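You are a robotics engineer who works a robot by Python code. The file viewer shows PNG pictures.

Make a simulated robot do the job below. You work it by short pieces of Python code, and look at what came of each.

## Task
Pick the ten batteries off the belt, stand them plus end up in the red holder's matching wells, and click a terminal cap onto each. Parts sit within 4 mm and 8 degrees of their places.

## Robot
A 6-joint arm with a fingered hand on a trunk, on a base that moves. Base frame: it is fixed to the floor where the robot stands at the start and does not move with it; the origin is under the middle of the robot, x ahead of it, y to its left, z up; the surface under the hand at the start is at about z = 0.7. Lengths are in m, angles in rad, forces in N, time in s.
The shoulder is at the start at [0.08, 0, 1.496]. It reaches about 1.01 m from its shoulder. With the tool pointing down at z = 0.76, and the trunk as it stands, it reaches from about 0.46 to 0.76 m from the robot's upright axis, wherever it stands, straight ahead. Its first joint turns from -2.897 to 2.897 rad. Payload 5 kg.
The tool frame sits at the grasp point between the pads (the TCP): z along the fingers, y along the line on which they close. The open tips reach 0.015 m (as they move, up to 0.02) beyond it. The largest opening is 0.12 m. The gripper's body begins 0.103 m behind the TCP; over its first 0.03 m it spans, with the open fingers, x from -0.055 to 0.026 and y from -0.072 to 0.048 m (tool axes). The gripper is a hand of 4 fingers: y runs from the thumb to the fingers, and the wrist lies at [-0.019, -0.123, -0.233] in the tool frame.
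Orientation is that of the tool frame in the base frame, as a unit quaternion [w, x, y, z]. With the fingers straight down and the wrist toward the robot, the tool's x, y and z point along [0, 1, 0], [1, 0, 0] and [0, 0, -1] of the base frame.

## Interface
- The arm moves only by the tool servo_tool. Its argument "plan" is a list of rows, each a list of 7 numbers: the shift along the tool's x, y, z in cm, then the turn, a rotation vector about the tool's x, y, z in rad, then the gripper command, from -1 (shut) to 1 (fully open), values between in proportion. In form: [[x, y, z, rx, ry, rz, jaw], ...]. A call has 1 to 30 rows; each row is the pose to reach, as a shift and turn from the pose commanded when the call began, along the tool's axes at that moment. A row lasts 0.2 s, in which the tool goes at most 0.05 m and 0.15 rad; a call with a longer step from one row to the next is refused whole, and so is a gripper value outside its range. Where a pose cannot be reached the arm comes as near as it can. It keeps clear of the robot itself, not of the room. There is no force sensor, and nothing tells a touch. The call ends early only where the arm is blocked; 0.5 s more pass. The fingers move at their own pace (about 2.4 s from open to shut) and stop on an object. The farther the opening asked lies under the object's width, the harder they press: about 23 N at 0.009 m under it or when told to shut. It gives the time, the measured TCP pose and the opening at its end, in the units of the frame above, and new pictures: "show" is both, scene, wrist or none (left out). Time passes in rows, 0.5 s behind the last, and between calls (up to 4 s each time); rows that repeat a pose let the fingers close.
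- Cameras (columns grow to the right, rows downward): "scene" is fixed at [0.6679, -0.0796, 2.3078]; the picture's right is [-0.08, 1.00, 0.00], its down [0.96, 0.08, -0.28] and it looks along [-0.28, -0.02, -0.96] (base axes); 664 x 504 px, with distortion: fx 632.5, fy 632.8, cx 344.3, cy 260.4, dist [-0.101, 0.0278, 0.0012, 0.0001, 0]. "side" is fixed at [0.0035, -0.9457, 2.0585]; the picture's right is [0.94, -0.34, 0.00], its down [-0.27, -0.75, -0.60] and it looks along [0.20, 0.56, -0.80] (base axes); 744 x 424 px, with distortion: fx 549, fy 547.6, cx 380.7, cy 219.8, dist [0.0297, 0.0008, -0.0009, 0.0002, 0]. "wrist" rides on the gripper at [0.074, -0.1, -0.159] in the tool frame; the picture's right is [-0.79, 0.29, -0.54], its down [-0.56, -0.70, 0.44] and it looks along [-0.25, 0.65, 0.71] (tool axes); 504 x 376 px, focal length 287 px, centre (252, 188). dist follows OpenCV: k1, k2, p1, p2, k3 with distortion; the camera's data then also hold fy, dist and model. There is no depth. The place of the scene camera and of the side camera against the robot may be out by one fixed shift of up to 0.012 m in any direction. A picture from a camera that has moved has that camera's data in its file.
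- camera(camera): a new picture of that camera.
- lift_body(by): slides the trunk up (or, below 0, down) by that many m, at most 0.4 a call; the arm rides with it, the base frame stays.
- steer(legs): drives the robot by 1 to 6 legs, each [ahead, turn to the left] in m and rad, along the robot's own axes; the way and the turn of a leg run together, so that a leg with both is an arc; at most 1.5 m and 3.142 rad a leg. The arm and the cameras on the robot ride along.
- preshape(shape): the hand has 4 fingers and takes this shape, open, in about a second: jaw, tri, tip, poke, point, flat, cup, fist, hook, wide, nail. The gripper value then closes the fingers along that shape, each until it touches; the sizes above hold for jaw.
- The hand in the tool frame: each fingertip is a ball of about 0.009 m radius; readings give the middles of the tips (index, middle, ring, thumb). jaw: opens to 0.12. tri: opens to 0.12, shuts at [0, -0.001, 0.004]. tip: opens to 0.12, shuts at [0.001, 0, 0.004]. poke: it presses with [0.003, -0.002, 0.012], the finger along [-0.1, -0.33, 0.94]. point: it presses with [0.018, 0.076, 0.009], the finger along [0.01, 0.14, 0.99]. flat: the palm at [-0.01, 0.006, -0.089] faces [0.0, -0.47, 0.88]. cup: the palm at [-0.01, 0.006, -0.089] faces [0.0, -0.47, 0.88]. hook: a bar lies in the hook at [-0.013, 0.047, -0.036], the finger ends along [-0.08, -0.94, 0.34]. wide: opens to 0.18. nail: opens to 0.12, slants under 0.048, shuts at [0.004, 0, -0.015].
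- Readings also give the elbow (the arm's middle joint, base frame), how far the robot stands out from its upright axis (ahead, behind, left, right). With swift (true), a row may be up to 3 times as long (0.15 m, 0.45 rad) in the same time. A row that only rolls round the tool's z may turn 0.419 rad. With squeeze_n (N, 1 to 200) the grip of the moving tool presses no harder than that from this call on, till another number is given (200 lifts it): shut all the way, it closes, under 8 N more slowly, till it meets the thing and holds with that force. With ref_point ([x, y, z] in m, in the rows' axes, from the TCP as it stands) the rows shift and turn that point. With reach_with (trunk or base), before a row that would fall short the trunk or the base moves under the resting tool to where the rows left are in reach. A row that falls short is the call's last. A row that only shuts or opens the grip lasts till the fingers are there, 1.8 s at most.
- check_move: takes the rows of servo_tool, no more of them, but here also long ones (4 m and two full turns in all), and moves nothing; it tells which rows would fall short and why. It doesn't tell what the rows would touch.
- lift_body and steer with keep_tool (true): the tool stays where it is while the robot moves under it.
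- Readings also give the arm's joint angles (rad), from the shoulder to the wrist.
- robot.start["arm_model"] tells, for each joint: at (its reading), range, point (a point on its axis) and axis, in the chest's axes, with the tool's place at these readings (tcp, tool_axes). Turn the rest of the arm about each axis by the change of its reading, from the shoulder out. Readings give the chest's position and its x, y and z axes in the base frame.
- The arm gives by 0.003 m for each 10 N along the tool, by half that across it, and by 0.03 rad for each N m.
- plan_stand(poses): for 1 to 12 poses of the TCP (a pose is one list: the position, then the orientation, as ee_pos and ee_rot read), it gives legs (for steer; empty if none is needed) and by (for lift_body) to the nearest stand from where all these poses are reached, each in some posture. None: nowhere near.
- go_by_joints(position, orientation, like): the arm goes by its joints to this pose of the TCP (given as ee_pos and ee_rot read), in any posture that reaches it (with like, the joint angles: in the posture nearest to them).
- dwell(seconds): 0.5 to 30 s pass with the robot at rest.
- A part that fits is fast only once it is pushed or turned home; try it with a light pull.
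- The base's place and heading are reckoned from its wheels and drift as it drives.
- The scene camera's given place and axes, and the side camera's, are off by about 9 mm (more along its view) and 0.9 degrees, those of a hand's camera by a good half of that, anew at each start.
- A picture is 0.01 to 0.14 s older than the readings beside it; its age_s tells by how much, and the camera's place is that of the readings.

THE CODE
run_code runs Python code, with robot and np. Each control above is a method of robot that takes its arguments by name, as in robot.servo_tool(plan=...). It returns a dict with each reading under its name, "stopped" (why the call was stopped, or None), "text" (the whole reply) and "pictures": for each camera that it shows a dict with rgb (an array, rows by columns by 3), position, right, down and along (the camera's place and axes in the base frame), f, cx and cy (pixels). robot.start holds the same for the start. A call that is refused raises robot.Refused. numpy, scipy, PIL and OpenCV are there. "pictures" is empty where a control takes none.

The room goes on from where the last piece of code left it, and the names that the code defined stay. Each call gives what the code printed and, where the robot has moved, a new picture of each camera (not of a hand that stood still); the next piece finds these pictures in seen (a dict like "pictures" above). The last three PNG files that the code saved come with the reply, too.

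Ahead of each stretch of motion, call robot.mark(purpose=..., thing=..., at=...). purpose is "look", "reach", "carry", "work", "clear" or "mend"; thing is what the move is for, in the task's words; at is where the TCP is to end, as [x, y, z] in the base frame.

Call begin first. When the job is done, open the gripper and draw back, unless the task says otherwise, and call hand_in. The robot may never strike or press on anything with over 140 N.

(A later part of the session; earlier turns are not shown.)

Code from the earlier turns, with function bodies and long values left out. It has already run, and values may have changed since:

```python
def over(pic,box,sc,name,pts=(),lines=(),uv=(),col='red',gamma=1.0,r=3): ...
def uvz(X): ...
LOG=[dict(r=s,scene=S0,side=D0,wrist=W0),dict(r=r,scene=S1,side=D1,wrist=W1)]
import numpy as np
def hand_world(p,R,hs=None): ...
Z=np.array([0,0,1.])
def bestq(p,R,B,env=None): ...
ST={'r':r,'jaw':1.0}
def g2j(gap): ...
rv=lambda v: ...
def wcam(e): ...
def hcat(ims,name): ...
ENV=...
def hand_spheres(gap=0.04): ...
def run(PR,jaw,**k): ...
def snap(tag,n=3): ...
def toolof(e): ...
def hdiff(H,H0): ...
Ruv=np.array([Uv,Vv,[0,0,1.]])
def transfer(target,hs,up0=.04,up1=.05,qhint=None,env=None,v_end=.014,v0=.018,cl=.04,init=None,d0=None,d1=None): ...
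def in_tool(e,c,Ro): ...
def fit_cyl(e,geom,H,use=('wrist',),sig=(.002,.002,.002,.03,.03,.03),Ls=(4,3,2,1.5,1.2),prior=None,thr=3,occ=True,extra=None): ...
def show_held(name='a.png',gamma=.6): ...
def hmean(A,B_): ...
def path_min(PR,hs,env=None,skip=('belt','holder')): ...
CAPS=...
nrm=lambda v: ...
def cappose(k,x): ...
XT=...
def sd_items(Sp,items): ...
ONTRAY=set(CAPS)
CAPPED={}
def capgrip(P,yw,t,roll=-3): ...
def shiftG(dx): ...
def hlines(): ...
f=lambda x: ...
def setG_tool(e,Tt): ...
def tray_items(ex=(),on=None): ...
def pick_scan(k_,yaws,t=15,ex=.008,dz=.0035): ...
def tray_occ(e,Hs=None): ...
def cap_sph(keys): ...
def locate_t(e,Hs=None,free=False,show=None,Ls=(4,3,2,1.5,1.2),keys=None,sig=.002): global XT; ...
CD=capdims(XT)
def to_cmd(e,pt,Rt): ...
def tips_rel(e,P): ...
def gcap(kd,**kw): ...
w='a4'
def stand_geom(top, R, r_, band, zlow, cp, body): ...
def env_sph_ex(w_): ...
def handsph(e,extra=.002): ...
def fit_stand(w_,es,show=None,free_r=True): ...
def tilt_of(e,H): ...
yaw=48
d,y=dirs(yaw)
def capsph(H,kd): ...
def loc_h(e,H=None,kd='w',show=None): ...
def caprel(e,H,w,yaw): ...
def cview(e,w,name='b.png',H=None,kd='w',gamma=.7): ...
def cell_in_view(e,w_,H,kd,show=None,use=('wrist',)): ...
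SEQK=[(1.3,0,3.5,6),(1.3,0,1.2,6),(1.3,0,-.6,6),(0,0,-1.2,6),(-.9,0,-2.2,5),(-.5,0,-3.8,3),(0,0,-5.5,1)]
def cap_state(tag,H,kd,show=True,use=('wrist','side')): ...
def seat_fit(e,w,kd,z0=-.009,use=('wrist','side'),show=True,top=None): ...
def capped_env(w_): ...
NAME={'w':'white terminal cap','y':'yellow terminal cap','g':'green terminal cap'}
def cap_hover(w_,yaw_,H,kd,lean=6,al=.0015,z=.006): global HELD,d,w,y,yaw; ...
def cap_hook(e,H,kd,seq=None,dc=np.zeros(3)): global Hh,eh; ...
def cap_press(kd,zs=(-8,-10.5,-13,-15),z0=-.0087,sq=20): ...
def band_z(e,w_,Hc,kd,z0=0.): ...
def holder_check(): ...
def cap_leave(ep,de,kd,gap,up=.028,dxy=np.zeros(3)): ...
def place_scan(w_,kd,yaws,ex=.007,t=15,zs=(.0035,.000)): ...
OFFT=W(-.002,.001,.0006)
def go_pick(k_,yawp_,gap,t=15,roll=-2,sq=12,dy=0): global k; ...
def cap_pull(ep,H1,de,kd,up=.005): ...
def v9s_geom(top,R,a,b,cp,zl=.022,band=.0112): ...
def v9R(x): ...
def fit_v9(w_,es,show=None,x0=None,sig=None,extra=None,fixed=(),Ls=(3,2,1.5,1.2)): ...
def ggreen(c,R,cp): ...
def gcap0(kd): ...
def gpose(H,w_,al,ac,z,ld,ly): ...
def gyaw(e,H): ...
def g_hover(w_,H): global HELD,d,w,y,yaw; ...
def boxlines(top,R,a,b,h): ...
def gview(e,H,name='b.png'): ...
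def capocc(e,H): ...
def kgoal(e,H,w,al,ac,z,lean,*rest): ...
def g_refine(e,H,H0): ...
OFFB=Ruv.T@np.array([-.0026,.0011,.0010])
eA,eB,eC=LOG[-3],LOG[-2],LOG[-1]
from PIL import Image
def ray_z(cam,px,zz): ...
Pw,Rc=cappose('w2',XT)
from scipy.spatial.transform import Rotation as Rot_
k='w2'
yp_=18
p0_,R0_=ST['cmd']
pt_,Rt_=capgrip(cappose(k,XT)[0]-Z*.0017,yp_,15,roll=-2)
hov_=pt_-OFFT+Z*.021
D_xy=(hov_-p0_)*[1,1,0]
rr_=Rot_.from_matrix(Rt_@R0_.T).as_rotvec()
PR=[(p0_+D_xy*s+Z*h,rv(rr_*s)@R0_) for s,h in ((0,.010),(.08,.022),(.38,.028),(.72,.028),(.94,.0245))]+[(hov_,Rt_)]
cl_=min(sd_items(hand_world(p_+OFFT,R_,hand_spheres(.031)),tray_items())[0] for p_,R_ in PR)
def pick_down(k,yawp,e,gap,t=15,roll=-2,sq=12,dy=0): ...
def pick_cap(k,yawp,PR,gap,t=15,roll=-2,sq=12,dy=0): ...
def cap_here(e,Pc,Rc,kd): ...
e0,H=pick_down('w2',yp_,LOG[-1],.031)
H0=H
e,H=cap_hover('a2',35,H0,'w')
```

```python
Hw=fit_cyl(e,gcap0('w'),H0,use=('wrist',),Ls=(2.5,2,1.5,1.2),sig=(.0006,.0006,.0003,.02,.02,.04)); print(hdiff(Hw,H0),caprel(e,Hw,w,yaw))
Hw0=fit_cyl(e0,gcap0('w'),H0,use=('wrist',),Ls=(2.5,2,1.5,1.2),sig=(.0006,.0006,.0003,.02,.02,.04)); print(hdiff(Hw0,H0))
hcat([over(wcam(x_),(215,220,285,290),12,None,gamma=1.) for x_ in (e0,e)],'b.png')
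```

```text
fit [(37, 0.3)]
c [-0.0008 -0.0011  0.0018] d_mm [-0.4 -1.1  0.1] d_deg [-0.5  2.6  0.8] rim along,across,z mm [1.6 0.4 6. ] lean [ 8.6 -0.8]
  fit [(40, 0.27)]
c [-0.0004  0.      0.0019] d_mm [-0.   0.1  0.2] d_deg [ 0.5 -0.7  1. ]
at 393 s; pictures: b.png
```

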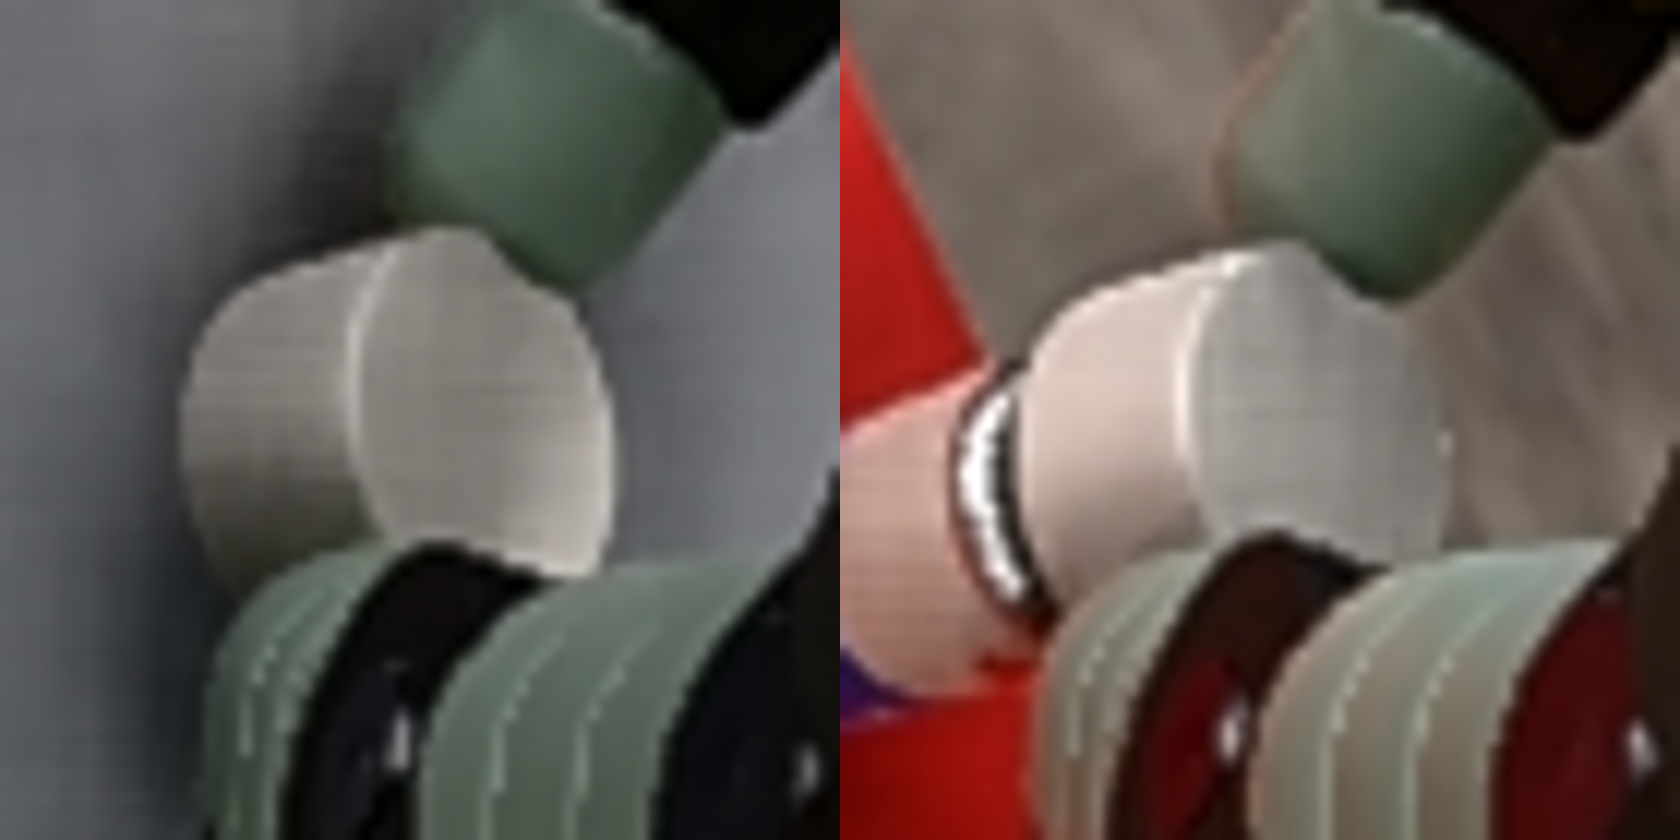

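```python
H=hmean(Hw,hmean(Hw,H)); print(caprel(e,H,w,yaw))
e,H1,z=cap_hook(e,H,'w',dc=-y*.0001); print(z)
if z<-.0038:
    ep,H1,de=cap_press('w',zs=(-8,-10.3,-12.3,-13.8),sq=14); band_z(ep,w,H1,'w')
    de=max(de,(toolof(ep)[0]-ep['cmd'][0])[2]-.0005); print(de)
    e,H2=cap_pull(ep,H1,de,'w',up=.0058); band_z(e,w,H2,'w')
```

```text
rim along,across,z mm [2.  0.7 5.5] lean [ 8.5 -0.7]
t 395.1 stop None pos [0.2689 0.2082 0.9811] gap 0.0197 q [-0.88  0.5   0.    1.2  -0.42 -1.12  0.25] chest [-0.3622 -0.1884  1.5429] tips [[0.0031, 0.0179, 0.0049], [-0.0011, -0.0203, 0.0043]]
 err mm [-2.4 -1.7  0.6] deg [ 0.12 -0.12 -0.24]
  locate n 98 corr mm [1.4 2.2 0.5] [ 0.6  0.8 -0.2] sd [0.12 0.14 0.28] tool-cmd [-1.   0.2  1.2]
  fit [(37, 0.43), (39, 0.42)]
c [-0.0026  0.0003  0.004 ] d_mm [-1.6  1.1  1.7] d_deg [ 0.2  3.  -0. ]
rim along,across,z mm [ 1.2  0.5 -6.7] lean [4.  0.2] | rim along,across,z mm [-0.1 -0.5 -5.5] lean [1. 0.]
-0.006676467898407035
t 396.3 stop None pos [0.2698 0.2089 0.9748] gap 0.0195 q [-0.89  0.5   0.    1.18 -0.45 -1.1   0.27] chest [-0.3624 -0.1886  1.5429] tips [[0.0012, 0.0164, 0.0037], [-0.0006, -0.0181, 0.0029]]
 err mm [-1.4 -1.3  2.6] deg [ 0.07 -0.31 -0.19]
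  locate n 98 corr mm [0.1 1.9 1. ] [ 0.4 -0.3  0.2] sd [0.13 0.13 0.3 ] tool-cmd [-1.6  0.4  3.6]
  fit [(34, 0.3), (48, 0.38)]
  seat: rim along,across,z mm [ 1.7  1.  -8.9] lean [-0.5  0. ] in hand [-0.0038  0.0012  0.0007]
  deflection mm 2.4
  cell top under cap top 5.3 mm; cell raised -0.4 mm; n 22
0.0031407744413647913
t 397.4 stop None pos [0.2697 0.2089 0.9812] gap 0.0193 q [-0.89  0.5   0.    1.19 -0.44 -1.12  0.26] chest [-0.3617 -0.1884  1.5429] tips [[0.0018, 0.0191, 0.0055], [-0.0007, -0.0184, 0.0026]]
 err mm [-1.5 -1.3  0.1] deg [ 0.15 -0.22 -0.29]
  locate n 98 corr mm [0.2 0.9 0.8] [0.  0.5 0.4] sd [0.12 0.13 0.28] tool-cmd [-0.5 -0.1  0.9]
  fit [(39, 0.51), (49, 0.29)]
  pull c [-0.0037  0.0008  0.002 ] d_mm [ 0.1 -0.4  1.3] d_deg [-0.1  2.9  0.2] rim along,across,z mm [ 2.4  1.3 -4. ] lean [ 2.4 -0.1]
  cell top under cap top 5.5 mm; cell raised 4.3 mm; n 24
at 397 s; pictures: scene, wrist, side, a.png, b.png
```

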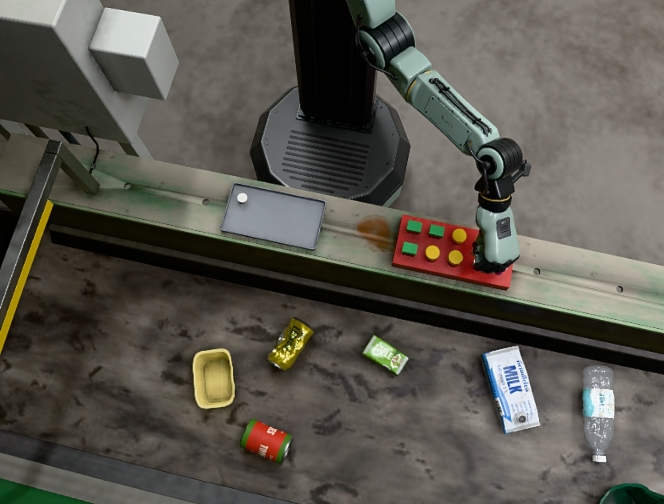

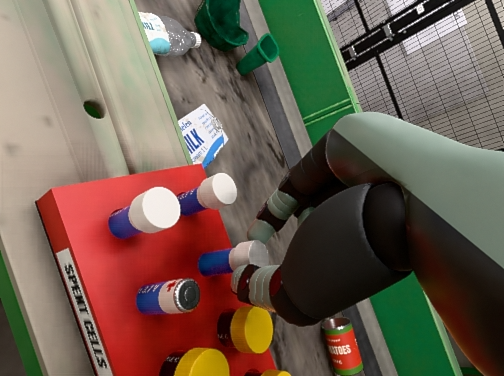

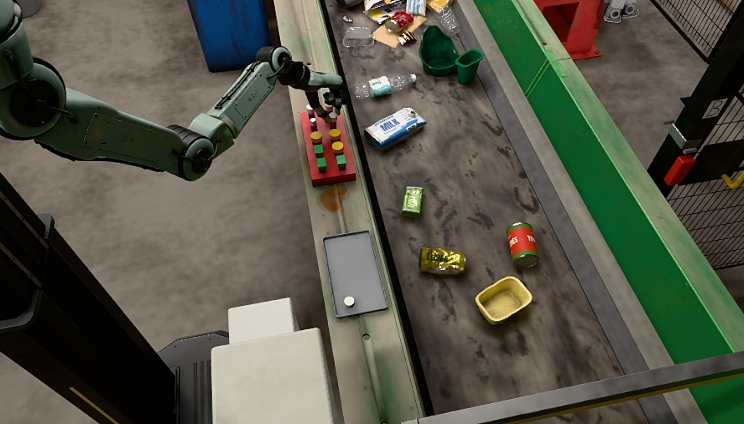

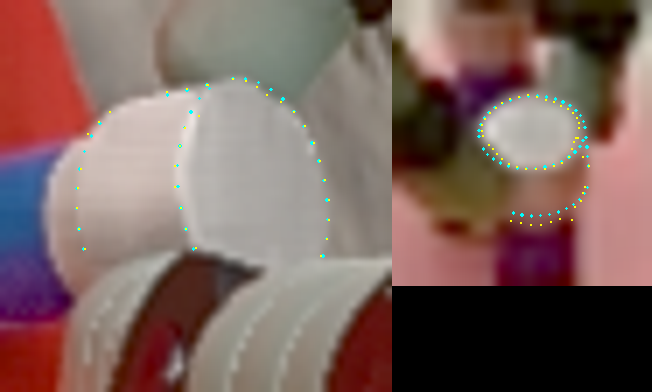

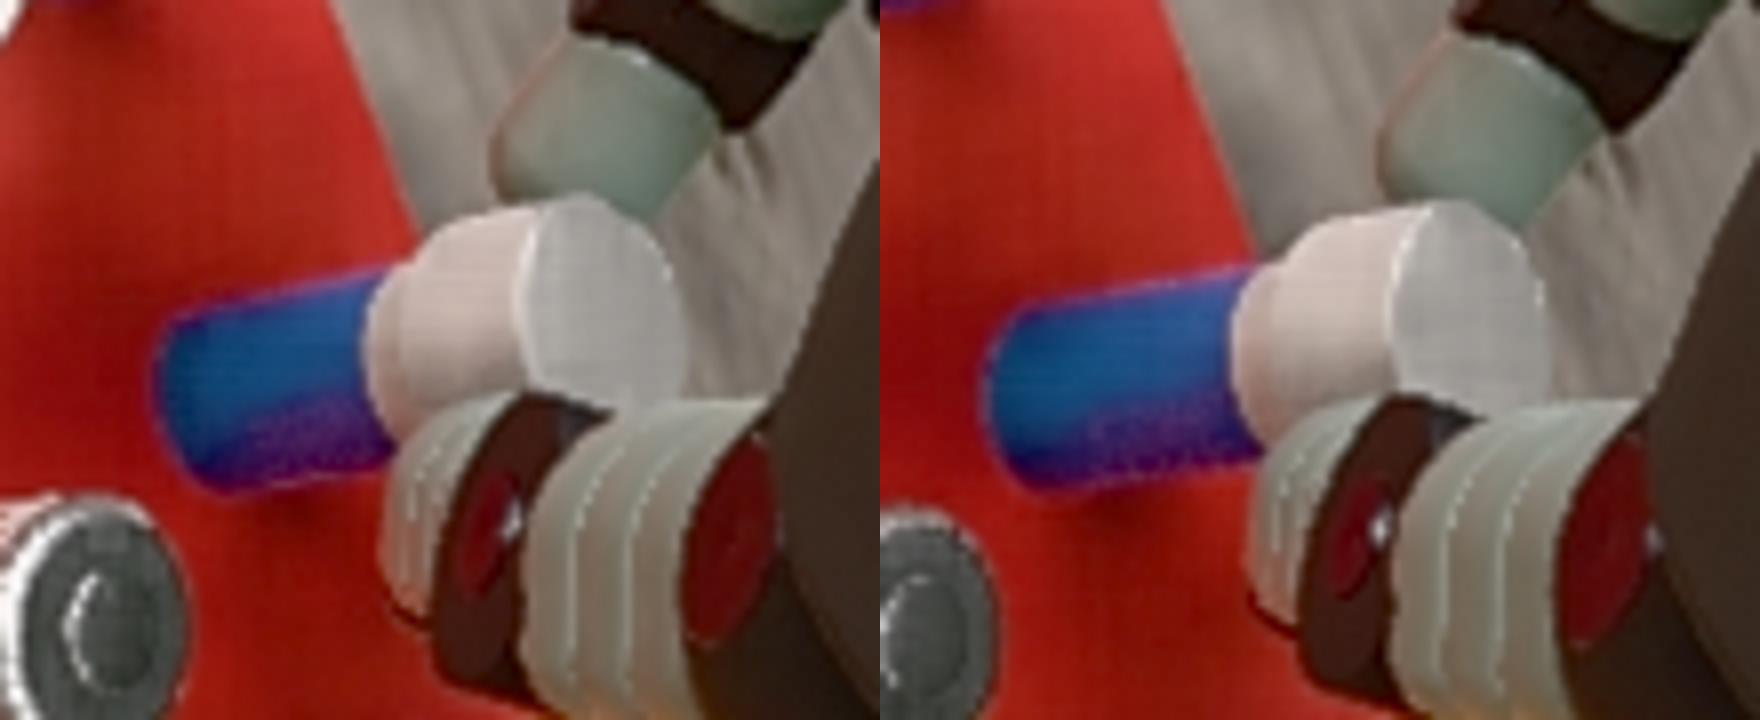

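```python
eK=cap_leave(ep,de+.001,'w',.032,up=.033)
pick_scan('w0',range(-40,61,5),dz=.0017,ex=.008); place_scan('a1','w',range(10,61,5),ex=.009)
```

```text
t 400.0 stop None pos [0.2701 0.2088 1.0106] gap 0.0307 q [-0.89  0.51  0.    1.27 -0.43 -1.19  0.22] chest [-0.3619 -0.1884  1.5429] tips [[0.0011, 0.0264, 0.0053], [-0.0012, -0.0259, 0.004]]
 err mm [-1.1 -1.4  1.3] deg [ 0.15 -0.22 -0.29]
w0 -40:1.8/5.3rimv -35:1.7/4.6rimu -30:1.6/3.6rimu -25:1.5/2.8rimu -20:1.4/2.1rimu -15:1.3/1.5rimu -10:1.2/1.2rimu -5:1.1/1.0rimu 0:1.1/1.0rimu 5:1.1/1.2rimu 10:1.1/1.5rimu 15:1.1/2.0rimu 20:1.2/2.7rimu 25:1.3/3.5rimu 30:1.4/4.5rimu 35:1.3/5.6rimu 40:1.0/4.6rimv 45:0.8/3.2rimv 50:0.5/1.9rimv 55:0.3/0.8rimv 60:0.1/-0.2rimv
a1 10:2.6/7.5a2/4.3a2 15:2.6/9.3a2/6.3a2 20:2.6/11.3a2/8.5a2 25:2.6/13.6a2/10.8a2 30:2.6/16.0a2/13.3a2 35:2.5/16.2a3/15.7a2 40:2.5/13.7a3/14.1a3 45:2.5/11.3a3/11.2a3 50:2.5/9.0a3/8.4a3 55:2.5/7.0a3/5.9a3 60:2.5/5.2a3/3.6a3
at 400 s; pictures: scene, wrist, side, b.png
```

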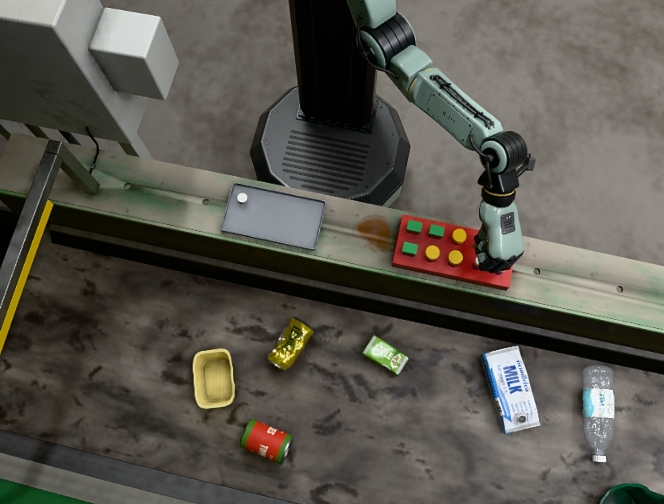

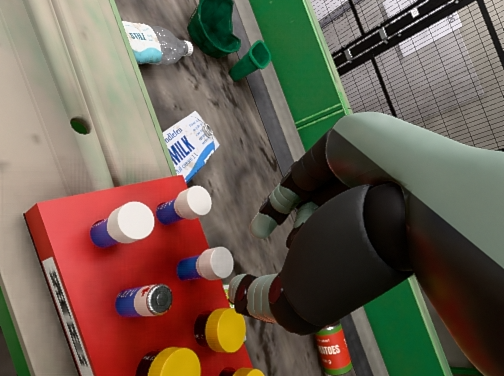

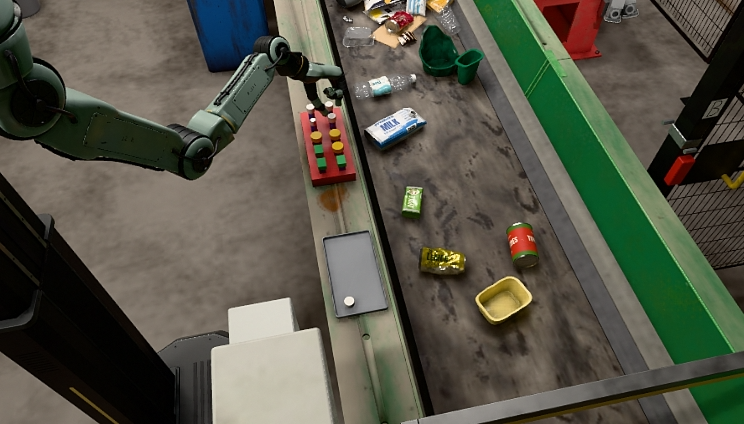

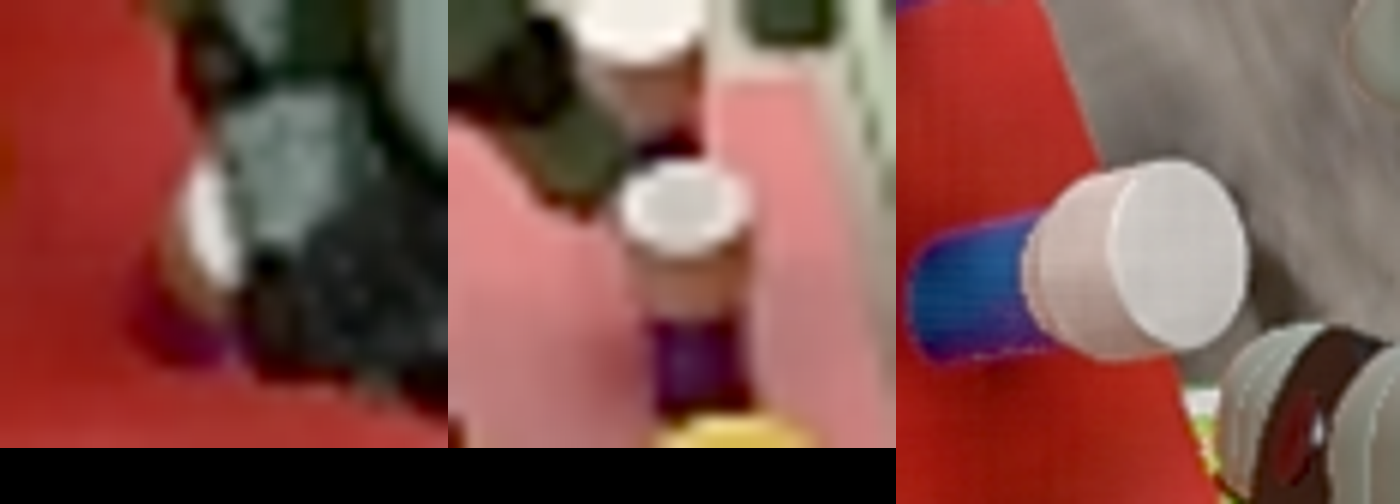

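```python
for yw_ in (26,30):
    pt_,Rt_=capgrip(cappose('w0',XT)[0]-Z*.0017,yw_,15,roll=-2); hov_=pt_-OFFT+Z*.021
    PR=transfer((hov_,Rt_),hand_spheres(.031),up0=.005,up1=.03,env=ENV,v0=.035,v_end=.022); print(len(PR),path_min(PR[:-2],hand_spheres(.031)))
```

```text
q goal [ 0.33 -0.13  0.    1.91  0.34 -1.14 -0.92] cost 0.25 rows 18 arm (0.073, 'cbox', 6, 17) hand (0.008, 'tray', 0, 17) col 0.047 jm 0.58 q4min 1.29 |q6|min 1.14
  mid-path rows 80 arm (0.073, 'cbox', 6, 79) hand (0.024, 'in_a2', 0, 0) col 0.050 jm 0.58 q4min 1.27 |q6|min 1.21
18 (0.022341262781996708, 'in_a2', 0, 0)
  q goal [ 0.36 -0.12  0.    1.9   0.4  -1.18 -1.01] cost 0.25 rows 18 arm (0.065, 'cbox', 6, 17) hand (0.008, 'tray', 0, 17) col 0.051 jm 0.59 q4min 1.29 |q6|min 1.18
  mid-path rows 80 arm (0.064, 'cbox', 6, 79) hand (0.024, 'in_a2', 0, 0) col 0.053 jm 0.59 q4min 1.27 |q6|min 1.21
18 (0.022350977666646173, 'in_a2', 0, 0)
at 400 s; pictures: none, as the robot has not moved
```

```python
e0,H=go_pick('w0',30,.031)
```

```text
q goal [ 0.36 -0.12  0.    1.9   0.4  -1.18 -1.01] cost 0.25 rows 18 arm (0.065, 'cbox', 6, 17) hand (0.008, 'tray', 0, 17) col 0.051 jm 0.59 q4min 1.29 |q6|min 1.18
  mid-path rows 80 arm (0.064, 'cbox', 6, 79) hand (0.024, 'in_a2', 0, 0) col 0.053 jm 0.59 q4min 1.27 |q6|min 1.21
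18 (0.022350977666646173, 'in_a2', 0, 0)
t 403.9 stop None pos [ 0.1444 -0.3437  0.9423] gap 0.0302 q [ 0.36 -0.12  0.    1.91  0.4  -1.18 -1.02] chest [-0.362  -0.1887  1.5429] tips [[0.0001, 0.025, 0.0054], [-0.0001, -0.026, 0.0036]]
 err mm [-1.3 -2.   2.1] deg [ 0.07 -0.19 -0.1 ]
  fit [(39, 0.23)]
  locate_t corr mm [-0.2  3.2 -1.4] [ 0.7  0.3 -0. ] sd [0.51 0.26 0.58] tool-cmd [-1.8  0.5  1.1]
  top colour [149. 144. 138.]
  fit [(50, 0.22)]
  own cap offset [ 0.  -0.1  0. ]
t 406.2 stop None pos [ 0.1432 -0.3428  0.9202] gap 0.0193 q [ 0.36 -0.13  0.    1.85  0.41 -1.12 -1.04] chest [-0.3622 -0.1886  1.5429] tips [[0.0014, 0.016, 0.0043], [-0.0005, -0.0211, 0.0029]]
 err mm [-2.8 -1.3  1.4] deg [-0.14 -0.15 -0.17]
  fit [(26, 0.4)]
  locate_t corr mm [ 1.9  4.2 -1.2] [ 0.5  0.2 -0. ] sd [0.74 0.33 0.7 ] tool-cmd [-0.7  1.3  0.5]
  fit [(36, 0.32), (29, 0.63)]
c [ 0.0003 -0.0026  0.0015] d_mm [-0.1 -0.1 -0.2] d_deg [-0.  -1.   0.2]
[[ -0.5  18.7  -2.4]
 [  1.3 -18.4  -1.8]]
at 406 s; pictures: scene, wrist, side, c.png, a.png
```

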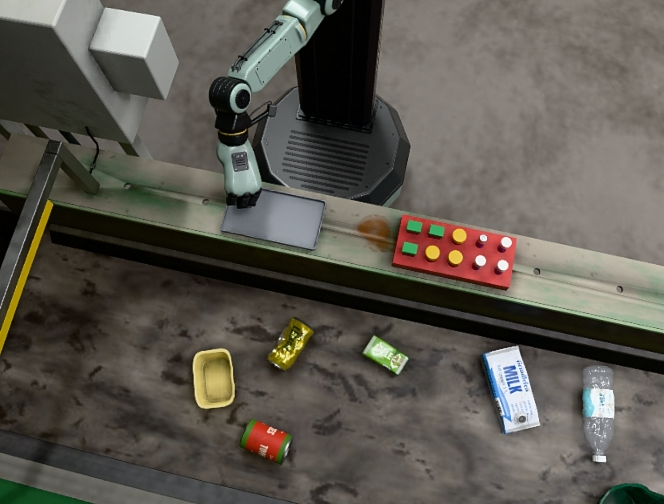

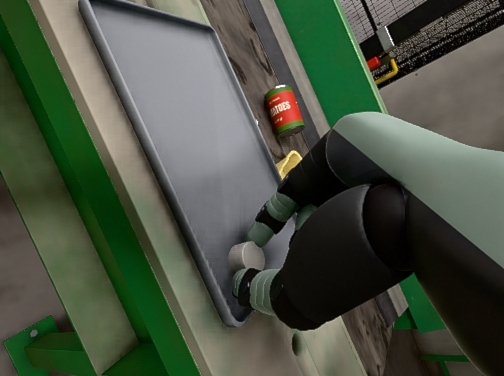

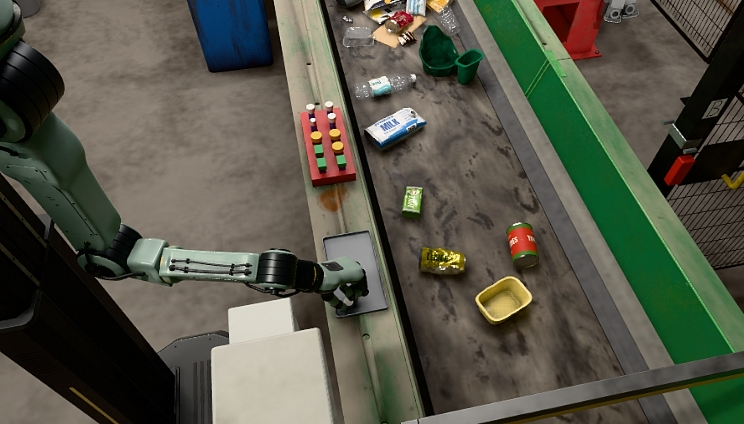

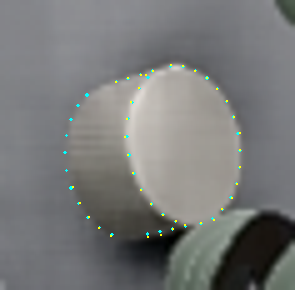

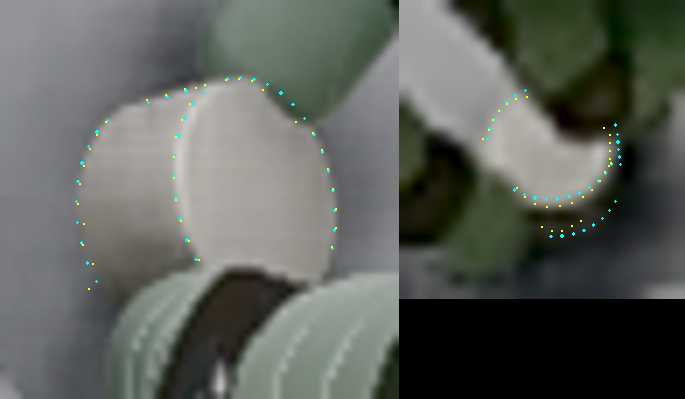

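```python
H0=H; e,H=cap_hover('a1',35,H0,'w')
Hw=fit_cyl(e,gcap0('w'),H0,use=('wrist',),Ls=(2.5,2,1.5,1.2),sig=(.0006,.0006,.0003,.02,.02,.04)); print(hdiff(Hw,H0),caprel(e,Hw,w,yaw))
hcat([over(wcam(x_),(215,220,285,290),10,None,gamma=1.) for x_ in (e0,e)],'c.png')
```

```text
q goal [-0.9   0.39  0.    1.42 -0.32 -1.19  0.27] cost 0.25 rows 21 arm (0.065, 'cbox', 6, 0) hand (-0.017, 'tray', 54, 0) col 0.050 jm 0.57 q4min 1.42 |q6|min 1.13
  mid-path rows 80 arm (0.065, 'cbox', 6, 0) hand (0.008, 'tray', 54, 0) col 0.051 jm 0.57 q4min 1.48 |q6|min 1.20
21 (0.018889678307403044, 'tray', 54, 0)
t 410.8 stop None pos [0.2196 0.2149 0.9917] gap 0.0153 q [-0.9   0.38  0.    1.42 -0.32 -1.19  0.27] chest [-0.3619 -0.1883  1.5429] tips [[0.0001, 0.0168, 0.0042], [-0.0014, -0.0215, 0.0042]]
 err mm [-1.8 -0.1  0.2] deg [-0.11 -0.15  0.15]
  locate n 113 corr mm [0.3 1.2 0.6] [ 0.3  0.7 -0.2] sd [0.27 0.19 0.5 ] tool-cmd [-0.8  0.8  0.6]
  fit [(38, 0.37), (40, 0.3)]
c [-0.     -0.0015  0.0037] d_mm [-0.4  1.2  2.3] d_deg [-0.1  0.1  0. ]
rim along,across,z mm [2.1 2.5 3.2] lean [ 6.1 -0.1] | rim along,across,z mm [1.5 1.2 5.4] lean [5.9 0. ]
  fit [(38, 0.64), (27, 0.22)]
  cell top shift (along,across,z) [-0.5 -0.3  0.1] lean [-0.6  0. ] sd [0.23 0.15 0.21]
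  fit [(38, 0.28)]
c [ 0.0007 -0.0028  0.0016] d_mm [ 0.4 -0.2  0.1] d_deg [-0.1  1.1  0.2] rim along,across,z mm [0.8 1.1 5.3] lean [ 7.  -0.2]
at 411 s; pictures: scene, wrist, side, a.png, b.png, c.png
```

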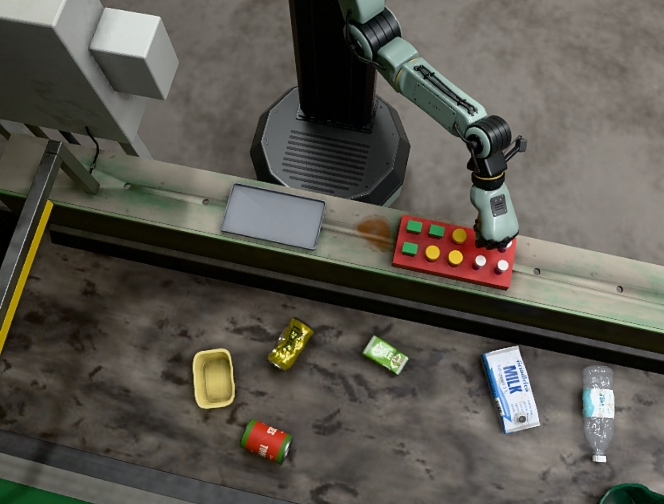

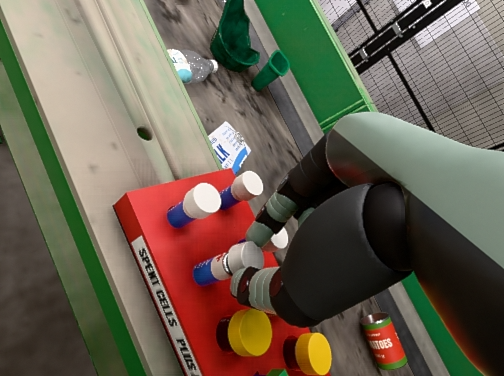

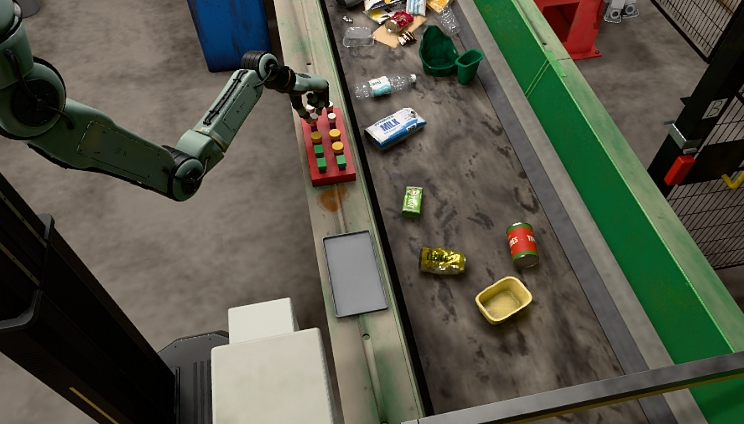

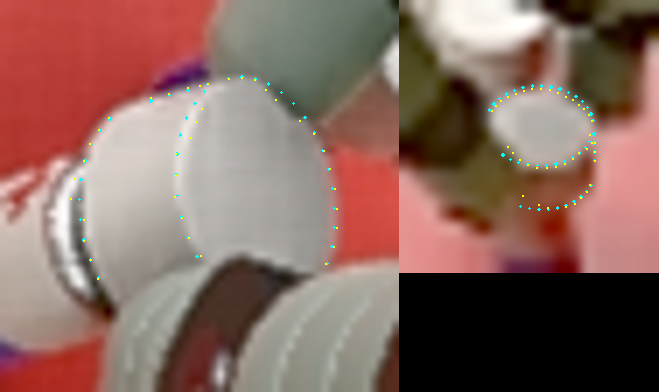

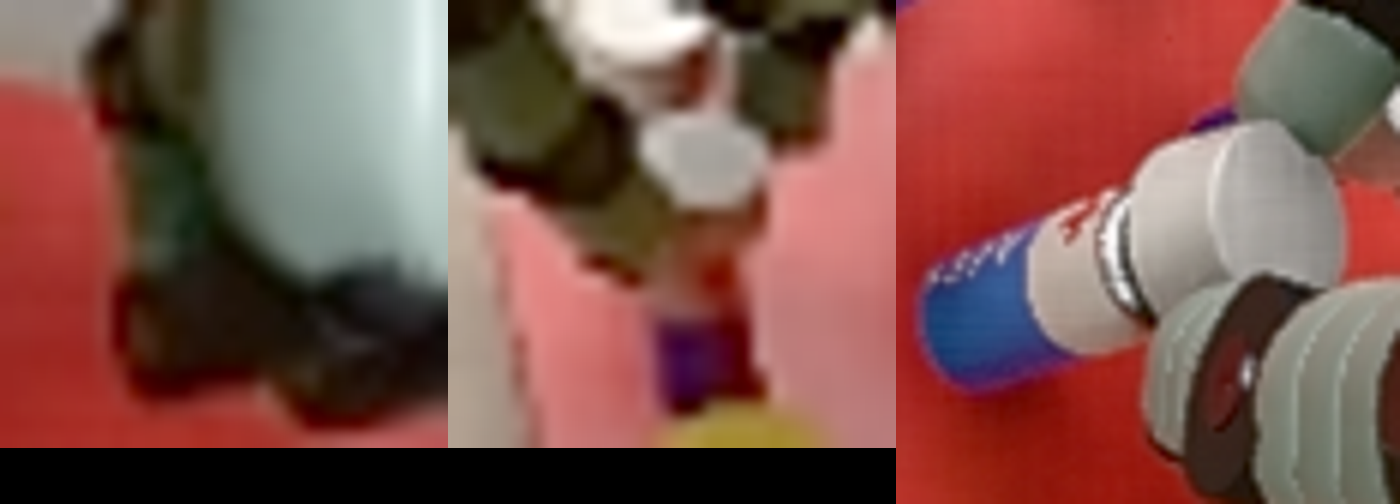

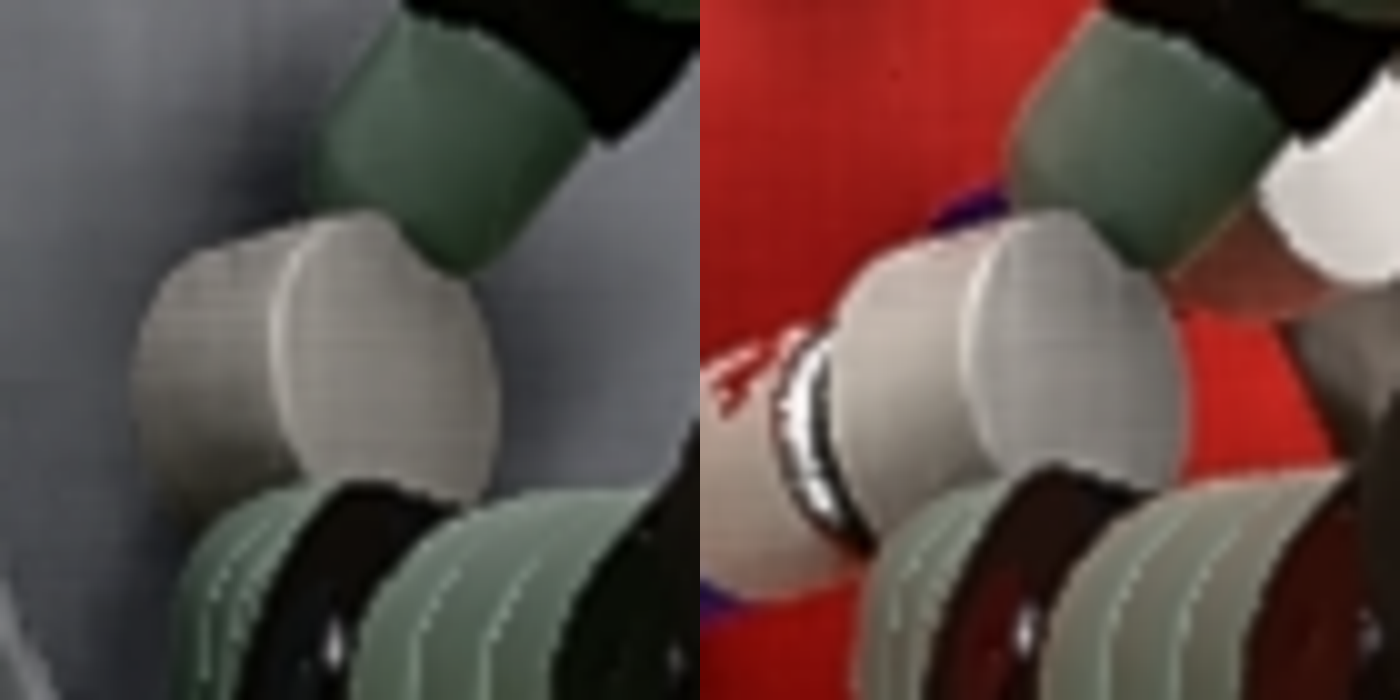

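```python
H=hmean(Hw,H); print(caprel(e,H,w,yaw))
e,H1,z=cap_hook(e,H,'w',seq=[(1.3,0,2.6,6)]+SEQK[1:],dc=-y*.00015-d*.0002); print(z)
if z<-.0038:
    ep,H1,de=cap_press('w',zs=(-8,-10.5,-12.7,-14.3),sq=14); band_z(ep,w,H1,'w')
    de=max(de,(toolof(ep)[0]-ep['cmd'][0])[2]-.0005); print(de)
    e,H2=cap_pull(ep,H1,de,'w',up=.0058); band_z(e,w,H2,'w')
```

```text
rim along,across,z mm [1.5 1.8 4.2] lean [ 6.5 -0.1]
t 412.6 stop None pos [0.2169 0.2169 0.9818] gap 0.0161 q [-0.95  0.4   0.    1.36 -0.43 -1.19  0.31] chest [-0.3618 -0.1881  1.5429] tips [[0.0001, 0.0168, 0.0042], [-0.0014, -0.0215, 0.0042]]
 err mm [-1.3 -0.1 -0. ] deg [-0.03  0.09 -0.23]
  locate n 119 corr mm [-0.4  1.4  0.4] [ 0.   0.5 -0. ] sd [0.25 0.15 0.41] tool-cmd [-1.   0.9  0.4]
  fit [(38, 0.34), (42, 0.33)]
c [-0.0001 -0.0009  0.0039] d_mm [-0.5  1.2  1.3] d_deg [ 1.1 -2.1 -0.4]
rim along,across,z mm [ 1.   0.9 -6.8] lean [-1.   1.3] | rim along,across,z mm [-0.2 -0.1 -5.7] lean [1.  0.1]
-0.006797128248018813
t 413.9 stop None pos [0.2166 0.2155 0.9747] gap 0.0172 q [-0.96  0.4   0.    1.34 -0.46 -1.18  0.32] chest [-0.3624 -0.1888  1.5429] tips [[0.0019, 0.014, 0.0039], [-0.0015, -0.0187, 0.0029]]
 err mm [-1.5 -1.8  1.7] deg [-0.08 -0.09 -0.19]
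  locate n 117 corr mm [0.1 2.6 0.6] [ 0.2  0.1 -0.6] sd [0.29 0.14 0.43] tool-cmd [-1.3  0.6  2.1]
  fit [(31, 0.35), (38, 0.21)]
  seat: rim along,across,z mm [ 0.4  0.7 -8.8] lean [-1.4 -0.5] in hand [-0.0009 -0.0009 -0.0011]
  deflection mm 1.5
  cell top under cap top 5.0 mm; cell raised -0.0 mm; n 23
0.0015997211412581151
t 414.8 stop None pos [0.2149 0.2153 0.9801] gap 0.0158 q [-0.96  0.4   0.    1.35 -0.45 -1.19  0.31] chest [-0.362  -0.1886  1.5429] tips [[0.0014, 0.0163, 0.0047], [0.0002, -0.0209, 0.002]]
 err mm [-3.2 -2.  -0.3] deg [-0.08 -0.09 -0.19]
  locate n 121 corr mm [0.9 1.7 0.5] [-0.8  0.4  0.4] sd [0.24 0.14 0.38] tool-cmd [-1.6 -0.3 -0. ]
  fit [(35, 0.33), (43, 0.41)]
  pull c [-0.0008 -0.0011  0.0003] d_mm [ 0.2 -0.2  1.5] d_deg [ 0.3 -0.9 -0.2] rim along,across,z mm [ 1.5 -0.3 -5. ] lean [-2.3 -0.1]
  cell top under cap top 5.1 mm; cell raised 3.8 mm; n 24
at 415 s; pictures: scene, wrist, side, a.png, b.png
```

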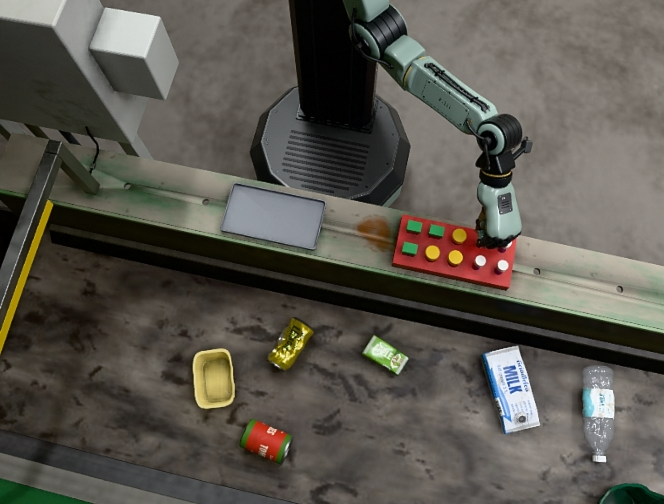

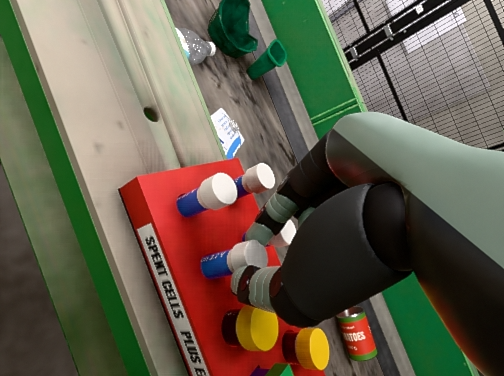

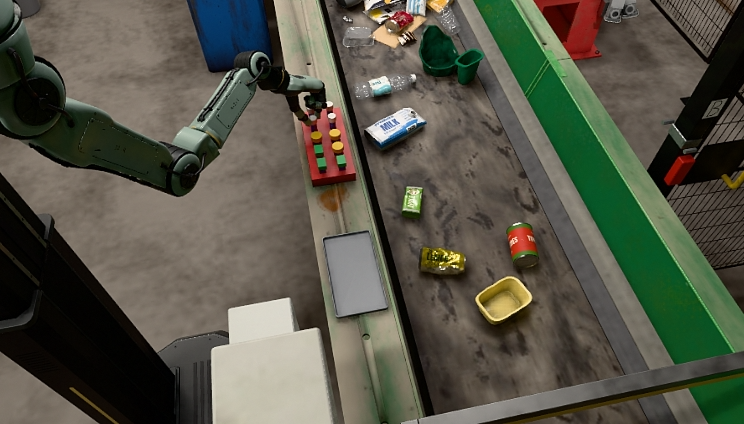

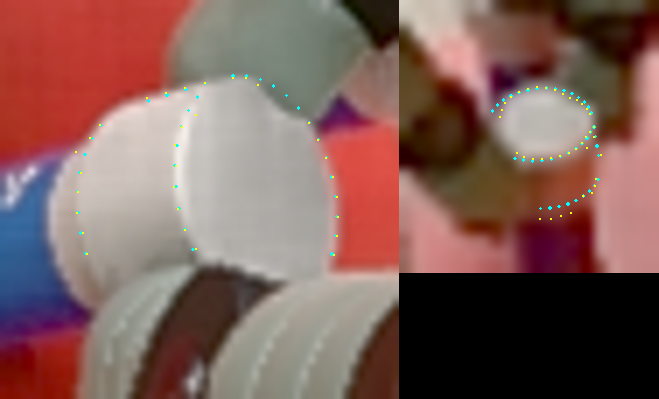

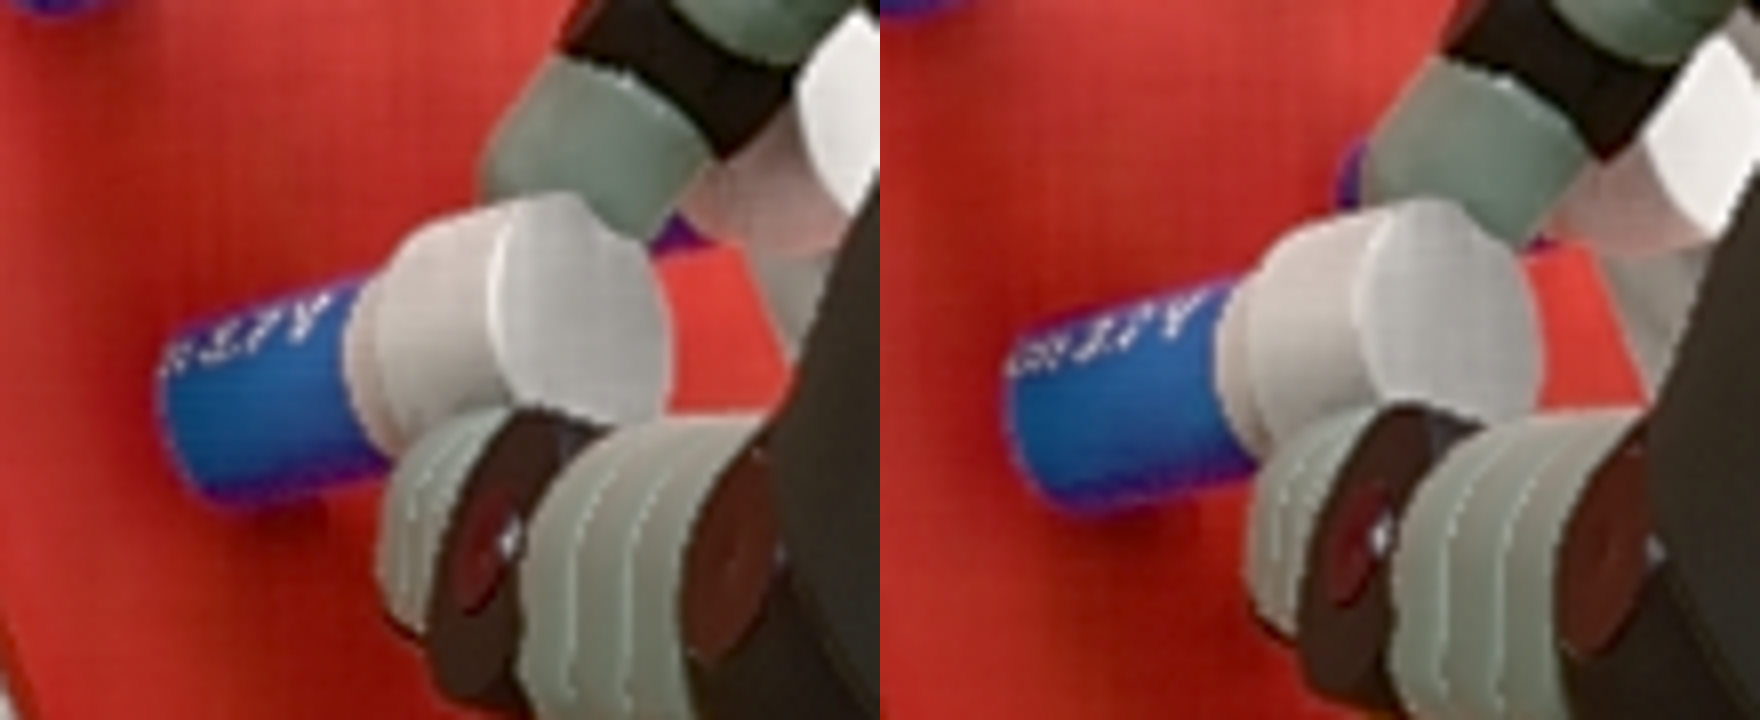

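```python
p,R=ep['cmd']; p=p+Z*(de+.0015); back=-nrm(np.r_[p[:2]-np.array(ST['base'][:2]),0])
rows=[p+Z*.002,p-Z*.0007,p-Z*.0007,p+Z*.004,p+Z*.018,p+Z*.042,p+Z*.075+back*.015,p+Z*.105+back*.042,p+Z*.128+back*.075,p+Z*.141+back*.103,p+Z*.146+back*.118]
jw=[-1,-1]+[g2j(.032)]*3+[g2j(.04),g2j(.06),g2j(.08),1,1,1]
CAPPED[w]=True; capped_env(w)
print(bestq(rows[-1],R,ST['base']),[np.round(path_min([(q_,R)],hand_spheres(g_))[0],3) for q_,g_ in zip(rows[4:],(.032,.04,.06,.08,.1,.12,.12))])
assert bestq(rows[-1],R,ST['base'])[0]>1
robot.mark(purpose='clear',thing=NAME['w'],at=list(map(float,rows[-1])))
run([(q_,R) for q_ in rows],jw); eF=snap('final',n=6); holder_check()
def crop(e_,c,bx,s): return np.asarray(Image.fromarray(np.clip(e_[c]['rgb'],0,255).astype(np.uint8)).crop(bx).resize(((bx[2]-bx[0])*s,(bx[3]-bx[1])*s),Image.BICUBIC))
Image.fromarray(crop(eF,'scene',(380,200,530,300),8)).save('a.png'); Image.fromarray(crop(eF,'side',(285,90,370,195),9)).save('b.png'); Image.fromarray(crop(eF,'wrist',(0,0,504,376),3)).save('c.png')
```

```text
(1.5908156214039415, array([-1.0085,  0.2546,  0.    ,  2.0278, -0.4491, -1.689 ,  0.1264])) [0.005, 0.028, 0.062, 0.091, 0.114, 0.129, 0.136]
t 418.5 stop None pos [0.1189 0.1505 1.1211] gap 0.0979 q [-1.02  0.24  0.    2.03 -0.46 -1.68  0.14] chest [-0.3619 -0.1886  1.5429] tips [[-0.0005, 0.0581, 0.0047], [-0.0007, -0.057, 0.0041]]
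 err mm [-2.3  0.7 -1. ] deg [ 0.11 -0.21 -0.16]
  fit [(184, 0.22), (158, 0.2)]
holder shift [-0.02  0.36  0.  ] yaw mrad 1.1
at 419 s; pictures: scene, wrist, side, a.png, b.png, c.png
```

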